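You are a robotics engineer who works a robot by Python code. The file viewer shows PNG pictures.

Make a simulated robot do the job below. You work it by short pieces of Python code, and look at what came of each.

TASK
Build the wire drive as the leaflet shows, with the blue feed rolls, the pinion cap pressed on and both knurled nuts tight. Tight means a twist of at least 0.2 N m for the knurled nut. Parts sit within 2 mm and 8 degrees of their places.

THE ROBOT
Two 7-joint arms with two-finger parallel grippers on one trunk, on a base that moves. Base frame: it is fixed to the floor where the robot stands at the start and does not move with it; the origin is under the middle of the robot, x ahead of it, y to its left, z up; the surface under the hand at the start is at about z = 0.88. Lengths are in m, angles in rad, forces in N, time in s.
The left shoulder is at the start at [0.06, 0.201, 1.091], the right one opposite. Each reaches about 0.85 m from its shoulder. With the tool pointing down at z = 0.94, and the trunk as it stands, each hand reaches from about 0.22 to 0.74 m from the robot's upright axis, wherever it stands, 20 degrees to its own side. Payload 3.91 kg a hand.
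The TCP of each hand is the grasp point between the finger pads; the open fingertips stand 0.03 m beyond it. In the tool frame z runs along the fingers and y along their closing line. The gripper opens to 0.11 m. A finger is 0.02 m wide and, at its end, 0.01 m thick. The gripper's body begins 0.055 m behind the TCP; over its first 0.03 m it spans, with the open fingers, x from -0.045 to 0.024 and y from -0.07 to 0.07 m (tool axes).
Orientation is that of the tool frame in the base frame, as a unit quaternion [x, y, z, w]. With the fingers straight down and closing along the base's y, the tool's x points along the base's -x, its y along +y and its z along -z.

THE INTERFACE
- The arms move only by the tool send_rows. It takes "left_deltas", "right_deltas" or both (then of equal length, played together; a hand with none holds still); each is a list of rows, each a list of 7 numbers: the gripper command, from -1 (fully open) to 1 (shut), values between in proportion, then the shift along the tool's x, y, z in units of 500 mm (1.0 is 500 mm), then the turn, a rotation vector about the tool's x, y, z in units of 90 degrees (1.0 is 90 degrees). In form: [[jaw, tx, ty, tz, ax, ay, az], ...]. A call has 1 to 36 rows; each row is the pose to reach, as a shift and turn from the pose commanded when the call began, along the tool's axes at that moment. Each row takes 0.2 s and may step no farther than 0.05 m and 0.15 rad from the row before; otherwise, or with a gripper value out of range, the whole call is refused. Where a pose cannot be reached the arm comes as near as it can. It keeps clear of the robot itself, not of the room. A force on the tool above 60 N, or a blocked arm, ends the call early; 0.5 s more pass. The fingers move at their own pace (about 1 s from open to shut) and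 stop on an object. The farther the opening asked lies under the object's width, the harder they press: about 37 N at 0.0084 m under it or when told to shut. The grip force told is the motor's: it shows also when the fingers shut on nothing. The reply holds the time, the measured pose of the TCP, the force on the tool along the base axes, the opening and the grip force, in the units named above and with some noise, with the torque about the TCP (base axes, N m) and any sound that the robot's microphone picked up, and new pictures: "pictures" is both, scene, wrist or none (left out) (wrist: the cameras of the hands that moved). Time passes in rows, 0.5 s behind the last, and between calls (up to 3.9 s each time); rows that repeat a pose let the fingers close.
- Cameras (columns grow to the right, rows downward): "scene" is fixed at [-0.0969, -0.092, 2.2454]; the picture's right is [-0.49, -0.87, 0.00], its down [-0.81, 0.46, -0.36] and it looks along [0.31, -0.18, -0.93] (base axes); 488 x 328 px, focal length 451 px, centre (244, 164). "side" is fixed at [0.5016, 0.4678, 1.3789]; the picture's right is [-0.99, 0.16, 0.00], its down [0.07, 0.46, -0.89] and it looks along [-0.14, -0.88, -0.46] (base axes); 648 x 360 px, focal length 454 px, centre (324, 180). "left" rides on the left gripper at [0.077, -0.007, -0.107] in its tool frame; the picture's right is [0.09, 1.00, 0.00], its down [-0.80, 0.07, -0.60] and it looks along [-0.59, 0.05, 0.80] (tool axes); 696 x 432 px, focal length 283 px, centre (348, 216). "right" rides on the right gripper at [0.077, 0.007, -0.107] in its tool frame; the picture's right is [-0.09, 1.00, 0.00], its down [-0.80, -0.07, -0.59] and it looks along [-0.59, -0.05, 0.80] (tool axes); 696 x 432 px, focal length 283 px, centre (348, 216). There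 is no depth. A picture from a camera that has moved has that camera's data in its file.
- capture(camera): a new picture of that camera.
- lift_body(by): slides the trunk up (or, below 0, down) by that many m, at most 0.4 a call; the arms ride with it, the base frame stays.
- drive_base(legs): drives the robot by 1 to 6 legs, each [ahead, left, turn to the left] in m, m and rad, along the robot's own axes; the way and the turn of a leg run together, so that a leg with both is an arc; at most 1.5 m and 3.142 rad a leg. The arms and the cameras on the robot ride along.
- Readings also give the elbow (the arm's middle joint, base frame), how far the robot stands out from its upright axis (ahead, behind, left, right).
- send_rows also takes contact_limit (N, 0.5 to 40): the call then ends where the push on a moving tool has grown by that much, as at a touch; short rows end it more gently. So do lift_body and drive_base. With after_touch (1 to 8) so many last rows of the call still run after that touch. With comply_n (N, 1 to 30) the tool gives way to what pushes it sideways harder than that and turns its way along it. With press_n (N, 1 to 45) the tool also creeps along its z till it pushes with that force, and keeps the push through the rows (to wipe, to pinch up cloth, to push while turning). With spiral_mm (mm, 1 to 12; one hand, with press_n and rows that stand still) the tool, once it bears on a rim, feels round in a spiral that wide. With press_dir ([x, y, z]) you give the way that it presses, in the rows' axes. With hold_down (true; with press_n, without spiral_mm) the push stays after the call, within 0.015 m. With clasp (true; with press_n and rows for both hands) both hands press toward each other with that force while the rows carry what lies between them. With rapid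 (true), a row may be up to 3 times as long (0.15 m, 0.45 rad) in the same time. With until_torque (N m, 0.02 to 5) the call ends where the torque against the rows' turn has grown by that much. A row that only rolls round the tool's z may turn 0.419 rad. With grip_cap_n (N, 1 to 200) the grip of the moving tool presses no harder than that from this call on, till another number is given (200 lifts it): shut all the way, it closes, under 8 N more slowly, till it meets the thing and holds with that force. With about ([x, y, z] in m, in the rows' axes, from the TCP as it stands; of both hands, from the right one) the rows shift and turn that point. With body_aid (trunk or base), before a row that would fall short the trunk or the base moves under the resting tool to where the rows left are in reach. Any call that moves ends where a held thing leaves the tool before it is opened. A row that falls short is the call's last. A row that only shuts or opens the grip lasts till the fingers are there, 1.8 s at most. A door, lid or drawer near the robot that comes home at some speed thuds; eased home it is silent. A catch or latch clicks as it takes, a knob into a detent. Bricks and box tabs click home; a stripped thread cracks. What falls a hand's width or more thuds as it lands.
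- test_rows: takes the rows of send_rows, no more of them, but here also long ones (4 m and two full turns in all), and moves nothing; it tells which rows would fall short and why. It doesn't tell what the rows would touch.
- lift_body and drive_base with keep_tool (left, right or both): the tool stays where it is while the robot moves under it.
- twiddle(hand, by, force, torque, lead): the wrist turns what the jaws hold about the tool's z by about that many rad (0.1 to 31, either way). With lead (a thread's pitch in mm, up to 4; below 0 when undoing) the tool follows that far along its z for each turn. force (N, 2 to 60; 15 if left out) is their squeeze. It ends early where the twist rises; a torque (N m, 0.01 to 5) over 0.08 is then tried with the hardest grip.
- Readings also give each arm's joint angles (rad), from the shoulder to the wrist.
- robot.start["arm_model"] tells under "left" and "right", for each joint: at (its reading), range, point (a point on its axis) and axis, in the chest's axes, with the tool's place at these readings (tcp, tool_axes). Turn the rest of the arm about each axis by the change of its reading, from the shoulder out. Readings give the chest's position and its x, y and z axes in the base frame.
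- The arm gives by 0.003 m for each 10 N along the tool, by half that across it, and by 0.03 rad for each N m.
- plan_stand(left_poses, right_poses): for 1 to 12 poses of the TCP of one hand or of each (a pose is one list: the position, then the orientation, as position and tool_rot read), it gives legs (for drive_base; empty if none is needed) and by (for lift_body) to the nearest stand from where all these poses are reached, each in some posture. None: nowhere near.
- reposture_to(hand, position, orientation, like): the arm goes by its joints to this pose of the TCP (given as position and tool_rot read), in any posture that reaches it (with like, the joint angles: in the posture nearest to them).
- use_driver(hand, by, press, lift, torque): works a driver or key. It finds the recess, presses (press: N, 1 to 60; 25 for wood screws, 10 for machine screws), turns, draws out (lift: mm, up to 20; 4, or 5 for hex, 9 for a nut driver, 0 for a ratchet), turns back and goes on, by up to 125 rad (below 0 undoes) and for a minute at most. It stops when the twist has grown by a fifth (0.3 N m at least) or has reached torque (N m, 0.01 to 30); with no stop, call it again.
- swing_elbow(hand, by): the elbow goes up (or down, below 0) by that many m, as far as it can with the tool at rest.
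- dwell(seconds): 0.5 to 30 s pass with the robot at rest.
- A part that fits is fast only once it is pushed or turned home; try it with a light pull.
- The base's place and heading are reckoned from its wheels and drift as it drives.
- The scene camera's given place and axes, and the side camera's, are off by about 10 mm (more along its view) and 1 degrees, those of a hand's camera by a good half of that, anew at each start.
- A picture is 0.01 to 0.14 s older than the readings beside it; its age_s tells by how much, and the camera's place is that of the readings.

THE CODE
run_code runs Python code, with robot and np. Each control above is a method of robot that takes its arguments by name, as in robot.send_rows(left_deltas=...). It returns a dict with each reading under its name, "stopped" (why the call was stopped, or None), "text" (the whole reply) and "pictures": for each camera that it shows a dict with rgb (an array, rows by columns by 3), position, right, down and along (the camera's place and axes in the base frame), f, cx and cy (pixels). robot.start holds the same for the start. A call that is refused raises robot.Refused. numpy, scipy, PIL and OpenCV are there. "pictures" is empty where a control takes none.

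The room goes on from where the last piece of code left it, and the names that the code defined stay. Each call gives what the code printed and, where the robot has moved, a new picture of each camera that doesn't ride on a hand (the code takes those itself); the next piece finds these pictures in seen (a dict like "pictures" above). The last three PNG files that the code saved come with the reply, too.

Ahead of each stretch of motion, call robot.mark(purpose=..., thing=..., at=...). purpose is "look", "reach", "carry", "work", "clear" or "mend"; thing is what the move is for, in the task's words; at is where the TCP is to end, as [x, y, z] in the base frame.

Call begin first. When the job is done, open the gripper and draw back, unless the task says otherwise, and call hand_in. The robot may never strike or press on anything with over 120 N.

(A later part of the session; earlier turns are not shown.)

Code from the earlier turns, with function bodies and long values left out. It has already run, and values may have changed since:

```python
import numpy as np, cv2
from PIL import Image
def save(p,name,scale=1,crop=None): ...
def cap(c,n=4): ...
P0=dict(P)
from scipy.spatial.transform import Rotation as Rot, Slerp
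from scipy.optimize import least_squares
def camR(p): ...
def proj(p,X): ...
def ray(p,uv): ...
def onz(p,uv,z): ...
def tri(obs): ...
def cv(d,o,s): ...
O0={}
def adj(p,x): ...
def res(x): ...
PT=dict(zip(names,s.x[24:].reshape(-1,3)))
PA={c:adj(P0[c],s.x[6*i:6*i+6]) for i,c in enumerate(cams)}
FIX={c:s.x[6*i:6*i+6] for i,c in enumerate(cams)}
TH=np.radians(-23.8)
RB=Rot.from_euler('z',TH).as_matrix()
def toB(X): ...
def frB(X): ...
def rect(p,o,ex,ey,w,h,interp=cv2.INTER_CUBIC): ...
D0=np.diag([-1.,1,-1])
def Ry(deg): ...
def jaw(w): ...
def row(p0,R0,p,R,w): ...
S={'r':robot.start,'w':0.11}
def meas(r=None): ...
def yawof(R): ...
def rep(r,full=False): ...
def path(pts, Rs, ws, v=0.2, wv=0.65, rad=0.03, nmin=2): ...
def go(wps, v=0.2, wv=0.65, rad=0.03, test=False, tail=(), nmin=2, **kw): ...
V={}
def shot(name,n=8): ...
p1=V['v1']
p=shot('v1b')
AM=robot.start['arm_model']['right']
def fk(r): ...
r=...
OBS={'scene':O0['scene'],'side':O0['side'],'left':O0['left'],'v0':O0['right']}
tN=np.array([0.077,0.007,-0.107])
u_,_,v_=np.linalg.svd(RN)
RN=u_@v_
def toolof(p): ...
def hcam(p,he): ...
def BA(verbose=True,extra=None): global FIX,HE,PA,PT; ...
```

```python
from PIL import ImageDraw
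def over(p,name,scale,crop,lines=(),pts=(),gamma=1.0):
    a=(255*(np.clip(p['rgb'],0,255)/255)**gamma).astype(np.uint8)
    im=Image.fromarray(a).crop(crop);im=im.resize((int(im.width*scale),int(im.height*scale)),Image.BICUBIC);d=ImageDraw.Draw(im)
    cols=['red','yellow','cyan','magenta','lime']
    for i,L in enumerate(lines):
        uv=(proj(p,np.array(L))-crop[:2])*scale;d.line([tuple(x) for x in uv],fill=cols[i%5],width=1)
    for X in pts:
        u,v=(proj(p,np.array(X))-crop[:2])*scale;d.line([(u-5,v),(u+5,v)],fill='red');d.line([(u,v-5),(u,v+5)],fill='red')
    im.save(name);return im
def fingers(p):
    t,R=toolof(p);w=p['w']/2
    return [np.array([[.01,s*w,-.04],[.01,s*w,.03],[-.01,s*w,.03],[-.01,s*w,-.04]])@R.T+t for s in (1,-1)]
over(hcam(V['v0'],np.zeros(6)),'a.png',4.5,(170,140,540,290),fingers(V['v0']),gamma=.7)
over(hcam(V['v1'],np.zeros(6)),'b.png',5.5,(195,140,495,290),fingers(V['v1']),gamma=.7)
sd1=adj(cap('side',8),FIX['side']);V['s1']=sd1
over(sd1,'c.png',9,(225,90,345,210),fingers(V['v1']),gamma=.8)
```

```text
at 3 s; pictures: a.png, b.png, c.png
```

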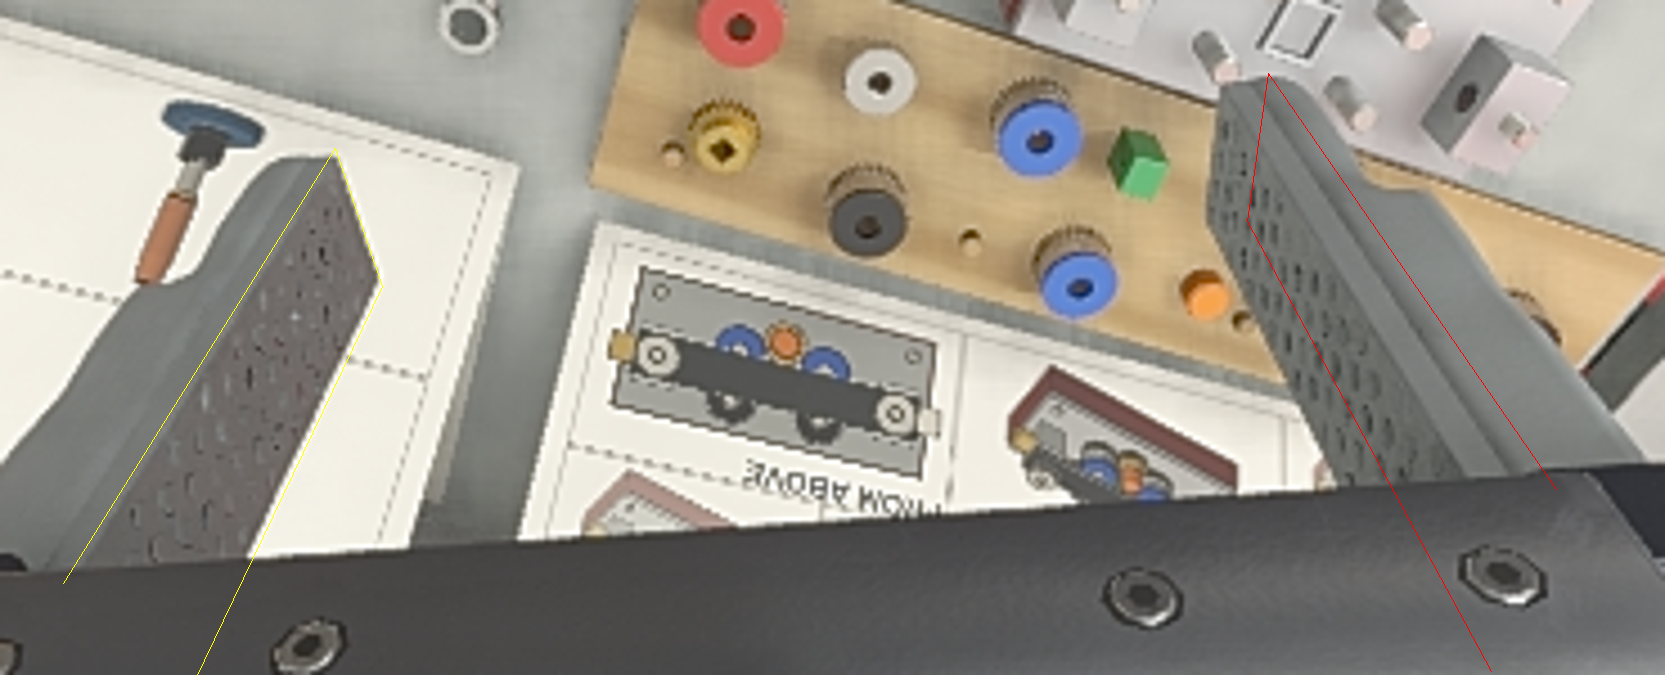

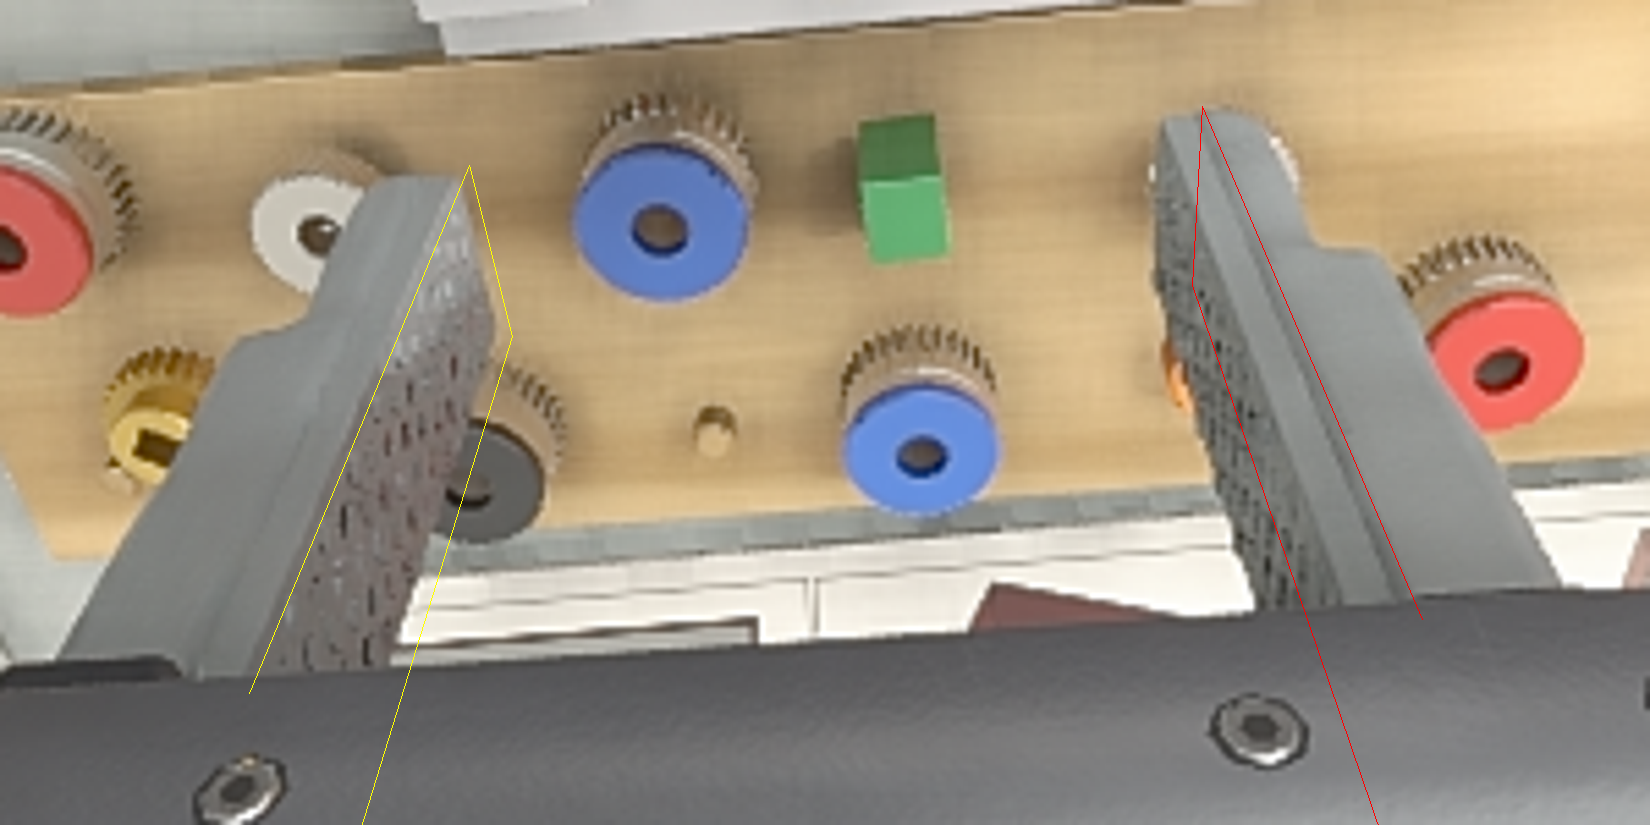

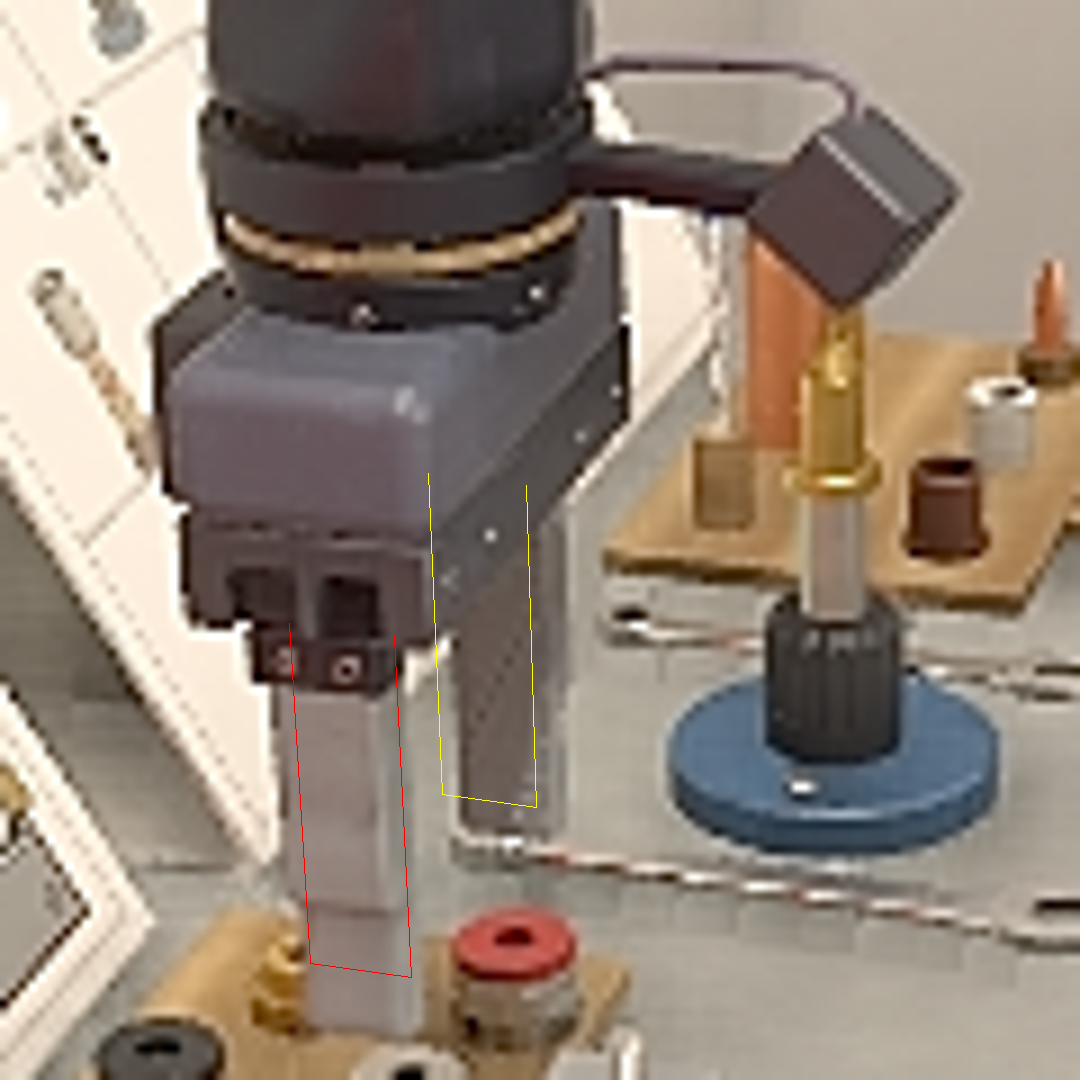

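```python
def tcam(he):
    R=Rot.from_rotvec(he[3:6]).as_matrix()@RN
    return dict(position=tN+he[:3],right=R[:,0],down=R[:,1],along=R[:,2],f=283.2,cx=348.,cy=216.)
def px(o,s,u,v): return np.array([o[0]+u/s,o[1]+v/s])
FP=[];FL=[]
for w,o,s,c,l in [(0.110,(170,140),4.5,[(334,154),(378,288),(1219,86),(1205,225)],[(92,565),(247,555),(1466,478),(1337,487)]),(0.071,(195,140),5.5,[(457,176),(498,343),(1163,118),(1153,290)],[(270,672),(388,665),(1342,603),(1254,608)])]:
    for (x,sy),uv,uv2 in zip([(.01,-1),(-.01,-1),(.01,1),(-.01,1)],c,l):
        FP.append(((x,sy*w/2,.03),px(o,s,*uv)));FL.append(((x,sy*w/2),px(o,s,*uv2)))
def fres(he):
    c=tcam(he);r=[]
    for X,uv in FP: r+=list((proj(c,X)-uv)/0.6)
    for (x,y),uv in FL:
        a,b=proj(c,[(x,y,.03),(x,y,-.03)]);d=(b-a)/np.linalg.norm(b-a);r.append((d[0]*(uv-a)[1]-d[1]*(uv-a)[0])/0.8)
    return np.array(r)
s=least_squares(lambda h:np.r_[fres(h),h/np.r_[[.005]*3,[.008]*3]],np.zeros(6),x_scale=.001);print(s.x,s.fun.round(1))
BA(extra=fres);print(fres(HE).round(1))
for n in ['g1','g2','g3','g4']: print(toB(onz(PA['v1'],OBS['v1'][n],PT['green'][2])))
```

```text
[ 0.0046  0.0016 -0.005  -0.008  -0.0064 -0.0051] [-0.5  0.7 -0.1 -0.1  1.2 -0.2 -0.1  0.4  0.  -0.1  0.4 -1.4 -1.3  0.6 -0.4  0.  -0.7  2.1  0.3 -0.5 -2.5  2.8  0.5 -0.5  0.9  0.3 -1.  -1.  -0.8
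 -0.6]
cost 60.04343150356165 HE [ 0.0032  0.0037 -0.0056  0.0021  0.0032  0.0031] sd [0.0003 0.0003 0.0005 0.0017 0.0016 0.002 ]
scene rms 0.31; side rms 0.28; left rms 0.5; v0 rms 0.19; v1 rms 0.18; 
black1 [ 0.1194 -0.111   0.9081] [0.0006 0.0007 0.0011]
black2 [0.0904 0.1618 0.9069] [0.0013 0.0009 0.002 ]
blue1 [ 0.0668 -0.0648  0.9084] [0.0005 0.0005 0.0011]
blue2 [ 0.1204 -0.0231  0.9068] [0.0007 0.0005 0.0012]
brasstip [-0.0884 -0.1195  0.8974] [0.0005 0.0007 0.0014]
cBR [ 0.0301 -0.0919  0.9134] [0.0005 0.0006 0.0012]
cFL [-0.0516  0.0847  0.9142] [0.0008 0.0013 0.003 ]
cFR [-0.0518 -0.0911  0.9136] [0.0004 0.0006 0.0013]
green [ 0.0678 -0.0225  0.91  ] [0.0006 0.0005 0.0012]
nut1 [ 0.0665 -0.1262  0.9017] [0.0005 0.0006 0.001 ]
nut2 [0.0722 0.0348 0.9016] [0.0009 0.0013 0.0017]
orange [0.116  0.0346 0.8959] [0.0008 0.0006 0.0014]
pBL [0.013  0.0227 0.9372] [0.0008 0.0004 0.0019]
pBR [ 0.0122 -0.029   0.9393] [0.0005 0.0004 0.0015]
pFL [-0.0179  0.0229  0.9384] [0.0006 0.0004 0.0019]
pFR [-0.0179 -0.0288  0.9394] [0.0004 0.0004 0.0014]
pinion [ 0.1098 -0.1721  0.9016] [0.0009 0.0008 0.0012]
redL [0.1101 0.0843 0.9068] [0.0011 0.0009 0.0018]
redR [ 0.0598 -0.1802  0.908 ] [0.0005 0.0007 0.0009]
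scL [-0.0414  0.075   0.9139] [0.0005 0.0005 0.0013]
scR [-0.0416 -0.0806  0.9153] [0.0003 0.0005 0.0011]
sq [-0.0295 -0.0033  0.9389] [0.0004 0.0004 0.0017]
studL [-0.0021  0.0685  0.9501] [0.0007 0.0005 0.0014]
studR [-0.0026 -0.0747  0.9507] [0.0004 0.0005 0.001 ]
whitetip [-0.0871  0.1152  0.8949] [0.0007 0.0008 0.0015]
[ 0.2  1.   0.8  0.2  1.5 -0.7  0.8  0.4  0.2  0.1  0.9 -1.  -1.3  0.3  0.1  0.  -3.3  1.1  0.1 -0.4 -5.6  1.5 -1.  -1.1]
[ 0.06   -0.0296  0.91  ]
[ 0.06   -0.0161  0.91  ]
[ 0.0751 -0.0155  0.91  ]
[ 0.0754 -0.029   0.91  ]
at 3 s; pictures: none, as the robot has not moved
```

```python
r=go([((0.0678,-0.0225,0.962),2,0.024)],v=0.15,pictures='wrist')
def tp(p):
    t,R=toolof(p);return toB(t),yawof(R).round(2)
print(tp(r['pictures']['right']))
p=shot('v2');print(tp(p))
q=hcam(p,HE)
over(q,'a.png',2.4,(0,0,696,300),fingers(p),[PT[n] for n in PT])
over(q,'b.png',8,(240,100,440,260),fingers(p),gamma=.8)
```

```text
t=4.7 B= [ 0.0703 -0.0233  0.9619] rpy [0.  0.  1.9] F [-1.  -0.1  0.1] T [ 0.036 -0.006  0.   ] w 0.0235 g 0.1 stop None
    right joints allow a turn about the tool's z of: [3.142, -4.014]
(array([ 0.0682, -0.0212,  0.9625]), array([ 0.07, -0.  ,  1.73]))
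(array([ 0.0682, -0.0212,  0.9625]), array([ 0.07, -0.  ,  1.73]))
at 5 s; pictures: scene, side, a.png, b.png
```

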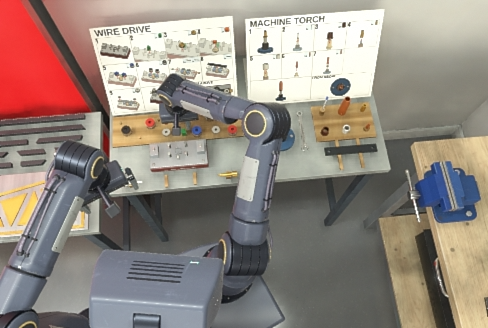

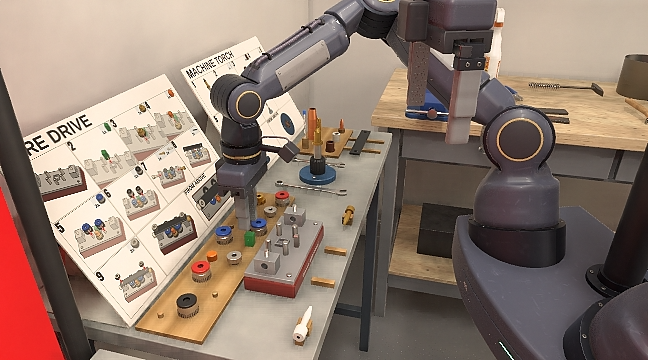

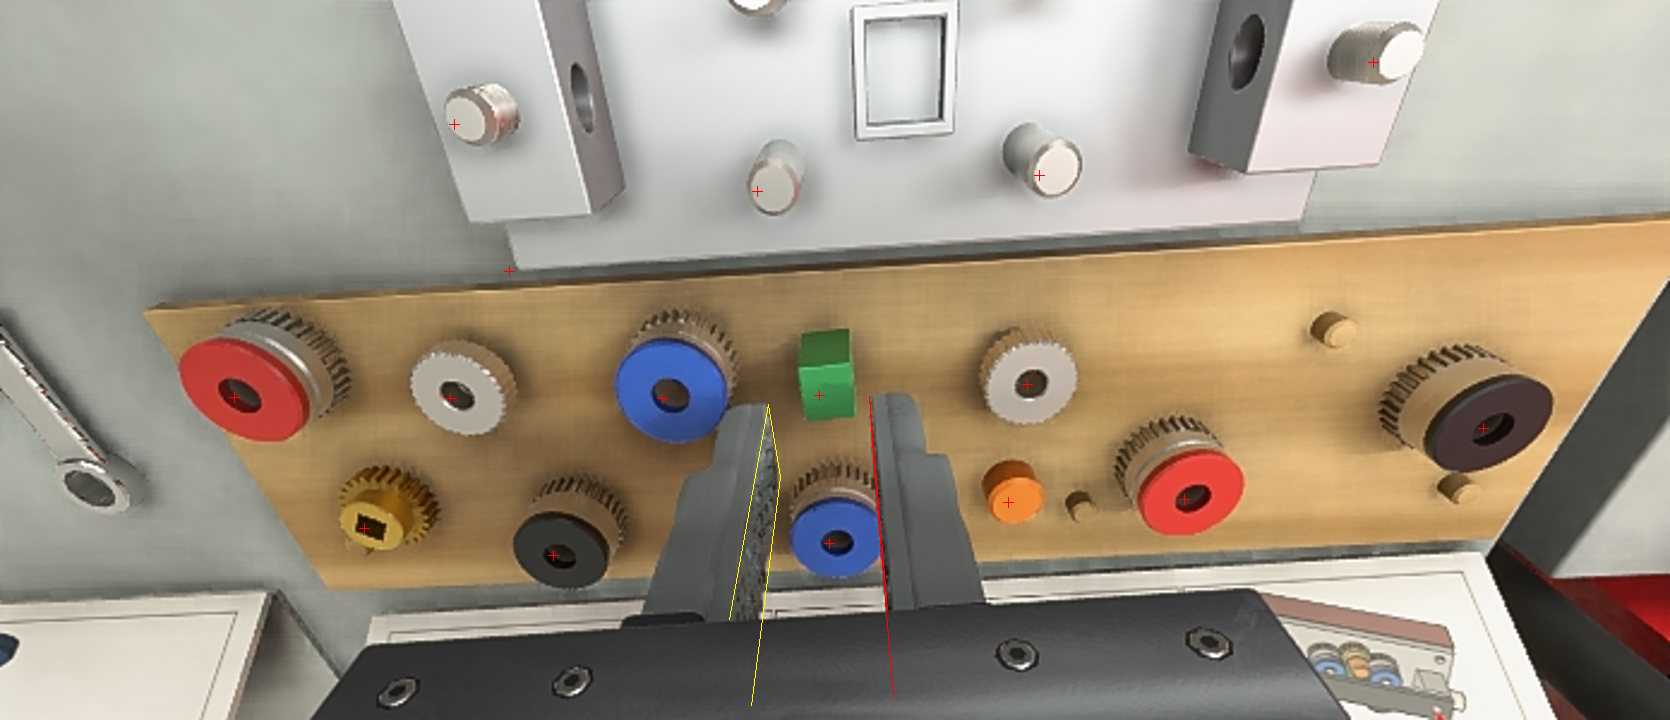

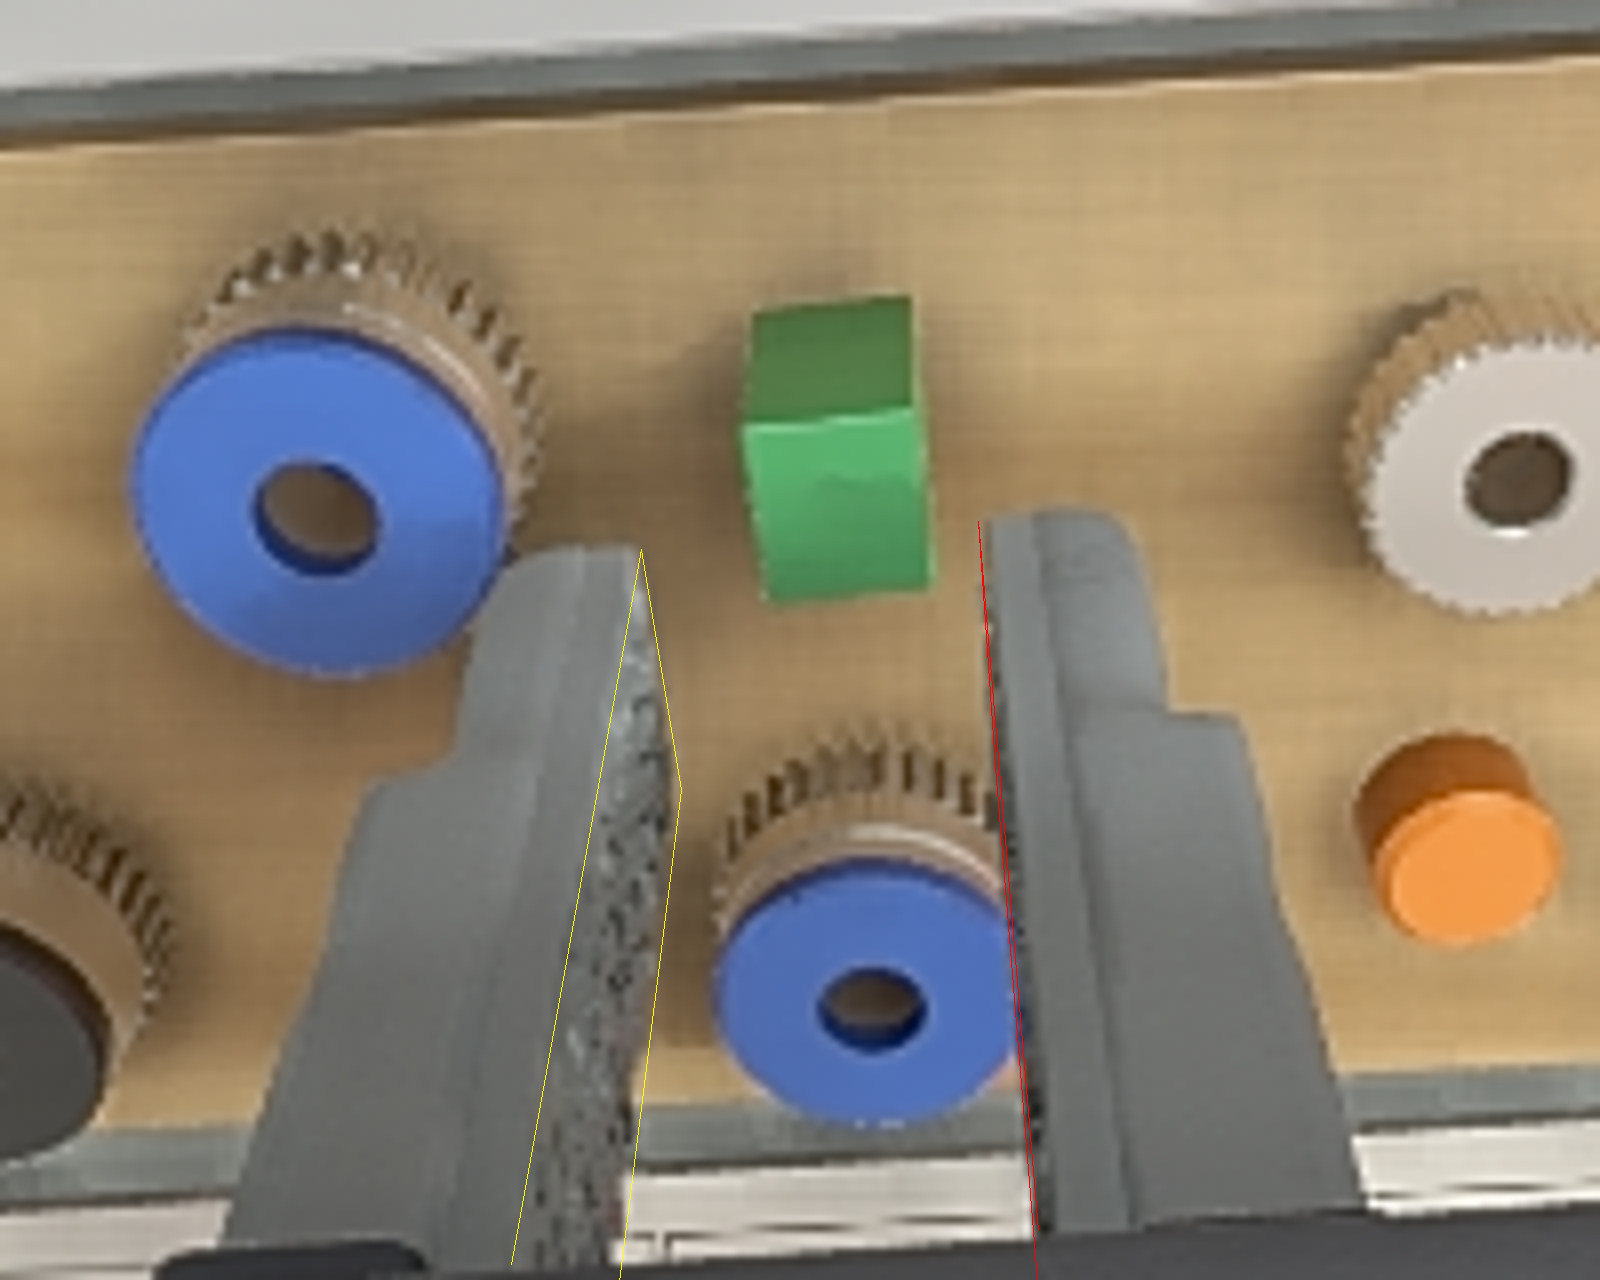

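```python
from scipy.ndimage import map_coordinates, gaussian_filter
OBS['v2']=cv(dict(studR=(466,118),studL=(1401,49),pBR=(773,188),pBL=(1056,168),cBR=(519,269),cBL=(1301,219),kFR=(851,7),kBR=(858,140),kBL=(955,133),bR4=(470,222),bR3=(591,213),bL3=(1250,173),bL4=(1380,163),redR=(239,395),nut1=(457,396),blue1=(670.5,395),nut2=(1032,383),black2=(1493,428),redL=(1193,497),blue2=(838,542),black1=(558,555),pinion=(371,527),orange=(1015,501),wFR=(144,311),wBR=(330,589)),(0,0),2.4)
OBS['v2'].update(cv(dict(g1=(744,428),g2=(920,410),g3=(935,589),g4=(766,605)),(240,100),8))
OBS['v1'].update(cv(dict(wFR=(22,127),wBR=(270,610)),(160,140),6));OBS['v1'].update(cv(dict(wFL=(1466,296),black2=(1330,443),redL=(1123,496)),(0,0),2.4))
OBS['v0'].update(cv(dict(wFR=(133,516),wBR=(55,805),wFL=(1252,889),bR1=(637,514),bR2=(712,540),bR4=(583,627),bR3=(655,652),bL2=(1080,672),bL1=(1146,696),bL3=(1010,772)),(290,20),5))
def toolmeas(p):
    t,R=toolof(p);return (t+p['tcp'])/2,Rot.from_matrix([R,p['R']]).mean().as_matrix()
def camof(p,t,R,he):
    q=dict(p);q['position']=t+R@(tN+he[:3]);q['right'],q['down'],q['along']=(R@Rot.from_rotvec(he[3:6]).as_matrix()@RN).T;q['T']=(t,R);return q
def vcam(p,d,he):
    t,R=toolmeas(p);return camof(p,t+RB@d[:3],Rot.from_rotvec(RB@d[3:]).as_matrix()@R,he)
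def BA2():
    global PT,HE,FIX,PA,DV
    names=sorted({k for c in OBS for k in OBS[c] if sum(k in OBS[d] for d in OBS)>1})
    cs=list(OBS);fx=['scene','side','left'];m=6+6*len(cs)
    cams_=lambda x:{c:(adj(P0[c],x[6+6*i:12+6*i]) if c in fx else vcam(V[c],x[6+6*i:12+6*i],x[:6])) for i,c in enumerate(cs)}
    C=cams_(np.zeros(m));X0=np.array([tri([(C[c],OBS[c][n]) for c in OBS if n in OBS[c]]) for n in names])
    idx={c:[j for j,n in enumerate(names) if n in OBS[c]] for c in OBS};uv={c:np.array([OBS[c][names[j]] for j in idx[c]]) for c in OBS}
    sg=np.concatenate([[.005]*3+[.008]*3]+[([.008]*3+[.012]*3 if c in fx else [.0007]*3+[.002]*3) for c in cs])
    def res(x):
        C=cams_(x);X=x[m:].reshape(-1,3)
        return np.concatenate([x[:m]/sg,fres(x[:6])]+[((proj(C[c],X[idx[c]])-uv[c])/0.3).ravel() for c in OBS])
    s=least_squares(res,np.r_[np.zeros(m),X0.ravel()],loss='soft_l1',x_scale=0.001)
    HE=s.x[:6];PT=dict(zip(names,s.x[m:].reshape(-1,3)));PA=cams_(s.x);FIX={c:s.x[6+6*i:12+6*i] for i,c in enumerate(cs)}
    print(s.cost,HE)
    for c in cs: e=proj(PA[c],np.array([PT[names[j]] for j in idx[c]]))-uv[c];print(c,FIX[c],np.sqrt((e**2).mean()).round(2))
    for n in names: print(n,toB(PT[n]))
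BA2();print(fres(HE).round(1))
```

```text
79.09237818003965 [ 0.0043  0.0024 -0.0052 -0.0045 -0.0043 -0.0006]
scene [ 0.0059  0.0002 -0.0054 -0.0105  0.017   0.0022] 0.3
side [ 0.0024 -0.0056  0.0048  0.0015  0.0088  0.0027] 0.26
left [-0.0019 -0.0042  0.0014  0.0042 -0.0109  0.0115] 0.48
v0 [ 0.     -0.0009 -0.0002 -0.0024  0.0013  0.0012] 0.21
v1 [-0.0002  0.0004  0.0001  0.0003 -0.0017 -0.0015] 0.22
v2 [ 0.0001  0.0003  0.0001 -0.     -0.0002 -0.0005] 0.1
bL1 [-0.0198  0.0815  0.9394]
bL2 [-0.0202  0.0577  0.9401]
bL3 [0.0154 0.0598 0.9377]
bL4 [0.0148 0.0815 0.9395]
bR1 [-0.0193 -0.0846  0.9377]
bR2 [-0.0193 -0.0615  0.9372]
bR3 [ 0.0151 -0.0616  0.9385]
bR4 [ 0.0155 -0.0849  0.9381]
black1 [ 0.1205 -0.1095  0.9082]
black2 [0.0909 0.1637 0.9081]
blue1 [ 0.0676 -0.0631  0.908 ]
blue2 [ 0.1213 -0.021   0.9073]
brasstip [-0.0878 -0.1188  0.896 ]
cBL [0.0306 0.0874 0.9135]
cBR [ 0.0315 -0.0906  0.9122]
cFL [-0.0516  0.0877  0.9122]
cFR [-0.0512 -0.09    0.9116]
g1 [ 0.0615 -0.0278  0.909 ]
g2 [ 0.0581 -0.0141  0.9151]
g3 [ 0.0739 -0.0135  0.9139]
g4 [ 0.0755 -0.0271  0.912 ]
green [ 0.0686 -0.0206  0.91  ]
kBL [0.0086 0.0086 0.9183]
kBR [ 0.0087 -0.0109  0.9184]
kFR [-0.0129 -0.0114  0.9166]
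nut1 [ 0.0678 -0.1248  0.9008]
nut2 [0.0732 0.0356 0.901 ]
orange [0.1167 0.0364 0.8963]
pBL [0.0126 0.0242 0.9382]
pBR [ 0.0129 -0.0273  0.9381]
pFL [-0.0175  0.0249  0.9371]
pFR [-0.0174 -0.0273  0.938 ]
pinion [ 0.1117 -0.1706  0.9003]
redL [0.1102 0.0863 0.9075]
redR [ 0.0611 -0.1791  0.9071]
scL [-0.0414  0.0768  0.9142]
scR [-0.041  -0.0794  0.9138]
sq [-0.0291 -0.0016  0.9375]
studL [-0.003   0.0701  0.9509]
studR [-0.0021 -0.0736  0.95  ]
wBR [ 0.1511 -0.2139  0.8844]
wFL [0.0426 0.2078 0.8889]
wFR [ 0.0447 -0.2142  0.8833]
whitetip [-0.0875  0.1167  0.8951]
[-0.2  1.1  0.4  0.2  1.3 -0.6  0.3  0.2  0.1  0.1  0.7 -1.1 -1.3  0.4 -0.2 -0.1 -1.2  2.1  0.2 -0.4 -3.3  2.5 -0.1 -0.6]
at 5 s; pictures: none, as the robot has not moved
```

```python
OB=frB((-0.0023,-0.0015,0));TH=TH+np.radians(0.2);RB=Rot.from_euler('z',TH).as_matrix()
ZP=0.912
M=dict(xf=-.049,xb=.0333,hy=.089,bx=.0174,by0=.060,by1=.083,bz=.026,kx=.0108,ky=.0098,kz=.005,kxi=.0083,kyi=.0073,px=.0152,py=.026,pz=.0255,prf=.0035,sx=-.027,sz=.0255,sh=.003,ty=.072,tz=.038,tr=.003,cx=-.039,cy=.078,cz=.002,cr=.0036,wz=.8845,wxf=.047,wxb=.153,wy0=-.2125,wy1=.2105,rz=.9077,rh=.0047,ro=.0148,nz=.901,nh=.0037,gz=.9105,ghx=.0077,ghy=.0067,ga=0.03,oz=.8963,orr=.008)
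for n in ['redR','redL','blue1','blue2','black1','black2','nut1','nut2','green','orange','pinion']: M[n+'x'],M[n+'y']=toB(PT[n])[:2]
def seg(a,b,n,m=0.12):
    t=np.linspace(m,1-m,n)[:,None];a=np.array(a,float);b=np.array(b,float);return a+(b-a)*t,np.tile((b-a)/np.linalg.norm(b-a),(n,1))
def circ(x,y,z,r,n,a0=0,a1=360):
    a=np.radians(a0+(np.arange(n)+.5)*(a1-a0)/n);return np.c_[x+r*np.cos(a),y+r*np.sin(a),np.full(n,z)],np.c_[-np.sin(a),np.cos(a),0*a]
def cat(L): return np.vstack([l[0] for l in L]),np.vstack([l[1] for l in L])
def rct(x,y,z,hx,hy,n,ang=0,m=.12):
    c,s=np.cos(ang),np.sin(ang);C=[(x+c*a*hx-s*b*hy,y+s*a*hx+c*b*hy,z) for a,b in[(-1,-1),(1,-1),(1,1),(-1,1)]]
    return cat([seg(C[i],C[(i+1)%4],n,m) for i in range(4)])
ROLLS=['redR','redL','blue1','blue2','black1','black2']
def feats(m):
    # name: points, tangents (counter-clockwise), polarity (+1: inside brighter)
    F={}
    F['plate']=rct((m['xf']+m['xb'])/2,0,ZP,(m['xb']-m['xf'])/2,m['hy'],30,m=.03)+(1,)
    for s,n in((1,'L'),(-1,'R')):
        F['blk'+n]=rct(0,s*(m['by0']+m['by1'])/2,ZP+m['bz'],m['bx'],(m['by1']-m['by0'])/2,8)+(1,)
        F['pF'+n]=circ(-m['px'],s*m['py'],ZP+m['pz'],m['prf'],12)+(1,)
        F['pB'+n]=circ(m['px'],s*m['py'],ZP+m['pz'],m['prf'],12)+(1,)
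        F['stud'+n]=circ(0,s*m['ty'],ZP+m['tz'],m['tr'],12)+(1,)
        F['sc'+n]=circ(m['cx'],s*m['cy'],ZP+m['cz'],m['cr'],12)+(1,)
    F['sockO']=rct(0,0,ZP+m['kz'],m['kx'],m['ky'],6)+(1,)
    F['sockI']=rct(0,0,ZP+m['kz'],m['kxi'],m['kyi'],6)+(-1,)
    F['sq']=rct(m['sx'],0,ZP+m['sz'],m['sh'],m['sh'],3,m=.25)+(1,)
    for n in ROLLS:
        F[n+'_h']=circ(m[n+'x'],m[n+'y'],m['rz'],m['rh'],14)+(0,)
        F[n+'_o']=circ(m[n+'x'],m[n+'y'],m['rz'],m['ro'],36)+(2,)
    for n in['nut1','nut2']: F[n+'_h']=circ(m[n+'x'],m[n+'y'],m['nz'],m['nh'],14)+(-1,)
    F['green_t']=rct(m['greenx'],m['greeny'],m['gz'],m['ghx'],m['ghy'],6,m['ga'])+(0,)
    F['orange_t']=circ(m['orangex'],m['orangey'],m['oz'],m['orr'],20)+(0,)
    return F
GONE=set();PLACED=[]   # parts off the board; cylinders (x,y,r,z0,z1) on the plate
def visible(q,X,p):
    t,R=q['T'];c=toB(q['position']);d=c-X;L=np.linalg.norm(d,axis=1,keepdims=True);d=d/L
    s=np.arange(.002,.45,.001);Q=X[:,None]+d[:,None]*np.minimum(s[None,:,None],L[:,None]-.005);x,y,z=Q[...,0],Q[...,1],Q[...,2]
    o=(x>M['xf'])&(x<M['xb'])&(abs(y)<M['hy'])&(z<ZP-.0005)
    o|=(abs(x)<M['bx']+.001)&(abs(y)>M['by0']-.001)&(abs(y)<M['by1']+.001)&(z<ZP+M['bz']+.0005)
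    cyl=[(a*M['px'],b*M['py'],.0055,0,ZP+M['pz']) for a in(1,-1) for b in(1,-1)]+[(0,b*M['ty'],.0045,0,ZP+M['tz']) for b in(1,-1)]+[(M['sx'],0,.0062,0,ZP+M['sz'])]+p.get('placed',[])
    for a,b,r_,z0,z1 in cyl: o|=((x-a)**2+(y-b)**2<r_*r_)&(z<z1)&(z>z0)
    T=(frB(Q)-t)@R;x,y,z=T[...,0],abs(T[...,1]),T[...,2];w=p['w']/2
    o|=(abs(x)<.0135)&(y>w-.002)&(y<w+np.where(z>.013,.012,.021))&(z<.032)
    o|=(z<-.036)&(x<.026)&(x>-.05)&(y<.08)
    if p.get('held'): hx,hy,z0,z1=p['held'];o|=(abs(x)<hx)&(y<hy)&(z>z0)&(z<z1)
    uv=proj(q,frB(X))
    return ~o.any(1)&(uv[:,0]>4)&(uv[:,0]<692)&(uv[:,1]>3)&(uv[:,1]<428)
def edges(q,X,Tn,pol,rng):
    if 'sm' not in q: q['sm']=np.stack([gaussian_filter(q['rgb'][...,k],0.5) for k in range(3)],-1)
    uv=proj(q,frB(X));t=proj(q,frB(X+Tn*1e-4))-uv;t/=np.linalg.norm(t,axis=1,keepdims=True);n=np.c_[-t[:,1],t[:,0]]
    inn=proj(q,frB(X+np.cross([0,0,1],Tn)*1e-4+1e-9))-uv;n*=np.where((inn*n).sum(1)<0,-1,1)[:,None]
    s=np.arange(-rng-.5,rng+.51,.125);pr=0
    for k in(-.8,0,.8):
        Q=uv[:,None]+n[:,None]*s[None,:,None]+t[:,None]*k-.5
        pr=pr+cv2.remap(q['sm'].astype(np.float32),Q[...,0].astype(np.float32),Q[...,1].astype(np.float32),cv2.INTER_CUBIC)/3
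    g=pr[:,8:]-pr[:,:-8];s=s[4:-4]
    sc=np.linalg.norm(g,axis=2)/1.7 if pol in(0,2) else pol*g.mean(2)
    k=(sc*np.exp(-.5*(s/(1.2*rng))**2)).argmax(1);st=sc[np.arange(len(k)),k]
    wt=np.clip(sc-.6*st[:,None],0,None)*(abs(s[None]-s[k][:,None])<1.2);so=(wt*s).sum(1)/(wt.sum(1)+1e-9)
    return uv+n*so[:,None],n,(st>5)&(k>0)&(k<len(s)-1)
def match(q,p,F,rng):
    out={}
    for k,(X,Tn,pol) in F.items():
        if k.split('_')[0] in p.get('gone',()): continue
        v=visible(q,X,p)
        if pol==2: v&=((toB(q['position'])-X)*np.cross([0,0,1],Tn)).sum(1)>0
        if not v.any(): continue
        uv,n,ok=edges(q,X,Tn,pol,rng);ok&=v
        if ok.any(): out[k]=(np.where(ok)[0],uv[ok],n[ok])
    return out
def eres(q,F,mt):
    X=np.vstack([F[k][0][i] for k,(i,_,_) in mt.items()]);uv=np.vstack([v[1] for v in mt.values()]);n=np.vstack([v[2] for v in mt.values()])
    r=((proj(q,frB(X))-uv)*n).sum(1)/0.3
    return np.sign(r)*np.sqrt(np.log1p(r*r))*0.7
DV={c:FIX[c].copy() for c in['v0','v1','v2']}
def EBA(views,rngs=(2.5,1.5),keys=None,freeHE=True):
    global HE,M
    keys=list(M) if keys is None else keys;nk=len(keys);M0=np.array([M[k] for k in keys])
    for rng in rngs:
        F=feats(M);MT={c:match(vcam(V[c],DV[c],HE),V[c],F,rng) for c in views}
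        def res(x):
            m=dict(M);m.update(zip(keys,x[12:12+nk]));F=feats(m);D=x[12+nk:].reshape(-1,6)
            r=[x[:6]/np.r_[[.005]*3,[.008]*3] if freeHE else (x[:6]-HE)/1e-6,x[6:12]/np.r_[[.005]*3,.002,.002,.01],np.tanh(fres(x[:6])/2)*2,(x[12:12+nk]-M0)/np.array([.1 if k=='ga' else .003 for k in keys]),((D-x[6:12])/np.r_[[.0007]*3,[.0015]*3]).ravel()]
            return np.concatenate(r+[eres(vcam(V[c],D[i],x[:6]),F,MT[c]) for i,c in enumerate(views)])
        s=least_squares(res,np.r_[HE,np.zeros(6),[M[k] for k in keys],np.ravel([DV[c] for c in views])],x_scale=.001,max_nfev=15)
        HE=s.x[:6];M.update(zip(keys,s.x[12:12+nk]))
        for i,c in enumerate(views): DV[c]=s.x[12+nk:].reshape(-1,6)[i]
    print('cost',s.cost,len(s.fun),'HE',HE,'bias',s.x[6:12])
    for c in views: print(c,DV[c])
    print({k:round(float(M[k]),4) for k in keys})
def cam(c): return vcam(V[c],DV[c],HE)
def show(c,name,scale=2.4,crop=(0,0,696,300),extra=(),gamma=1.0,dots=True):
    q=cam(c);im=over(q,name,scale,crop,[frB(e) for e in extra],gamma=gamma);d=ImageDraw.Draw(im)
    if dots:
        for k,(X,Tn,pol) in feats(M).items():
            if k.split('_')[0] in V[c].get('gone',()): continue
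            for u,v in (proj(q,frB(X[visible(q,X,V[c])]))-crop[:2])*scale: d.ellipse([u-1,v-1,u+1,v+1],fill=(255,0,255))
    im.save(name)
import time;t0=time.time()
EBA(['v0','v1','v2'],(2.5,1.5,1.5));print(time.time()-t0)
show('v1','a.png',4,(170,0,590,250));show('v2','b.png')
```

```text
cost 111.88422020417546 1272 HE [ 0.0036  0.0027 -0.0053 -0.0026 -0.0007 -0.0017] bias [-0.0001  0.      0.0001 -0.0009 -0.001  -0.0005]
v0 [-0.0001 -0.0005 -0.0005 -0.0021 -0.0002 -0.0008]
v1 [-0.0001  0.0003  0.0006 -0.0002 -0.0011 -0.0003]
v2 [-0.0003  0.0003  0.0003 -0.0008 -0.0023 -0.0003]
{'xf': -0.0498, 'xb': 0.0338, 'hy': 0.0893, 'bx': 0.0176, 'by0': 0.0604, 'by1': 0.0837, 'bz': 0.0258, 'kx': 0.0106, 'ky': 0.0095, 'kz': 0.0058, 'kxi': 0.0087, 'kyi': 0.0078, 'px': 0.0153, 'py': 0.026, 'pz': 0.0256, 'prf': 0.0039, 'sx': -0.0264, 'sz': 0.0242, 'sh': 0.0028, 'ty': 0.0719, 'tz': 0.039, 'tr': 0.0029, 'cx': -0.0389, 'cy': 0.0779, 'cz': 0.0034, 'cr': 0.0033, 'wz': 0.8845, 'wxf': 0.047, 'wxb': 0.153, 'wy0': -0.2125, 'wy1': 0.2105, 'rz': 0.9076, 'rh': 0.005, 'ro': 0.0144, 'nz': 0.9004, 'nh': 0.0044, 'gz': 0.9089, 'ghx': 0.0079, 'ghy': 0.0068, 'ga': 0.0417, 'oz': 0.8973, 'orr': 0.0086, 'redRx': 0.0632, 'redRy': -0.1777, 'redLx': 0.1129, 'redLy': 0.0877, 'blue1x': 0.0701, 'blue1y': -0.062, 'blue2x': 0.1235, 'blue2y': -0.02, 'black1x': 0.1237, 'black1y': -0.1087, 'black2x': 0.0939, 'black2y': 0.1651, 'nut1x': 0.0699, 'nut1y': -0.1238, 'nut2x': 0.076, 'nut2y': 0.0369, 'greenx': 0.0711, 'greeny': -0.0196, 'orangex': 0.1178, 'orangey': 0.0375, 'pinionx': 0.1134, 'piniony': -0.1695}
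16.448309421539307
at 5 s; pictures: a.png, b.png
```

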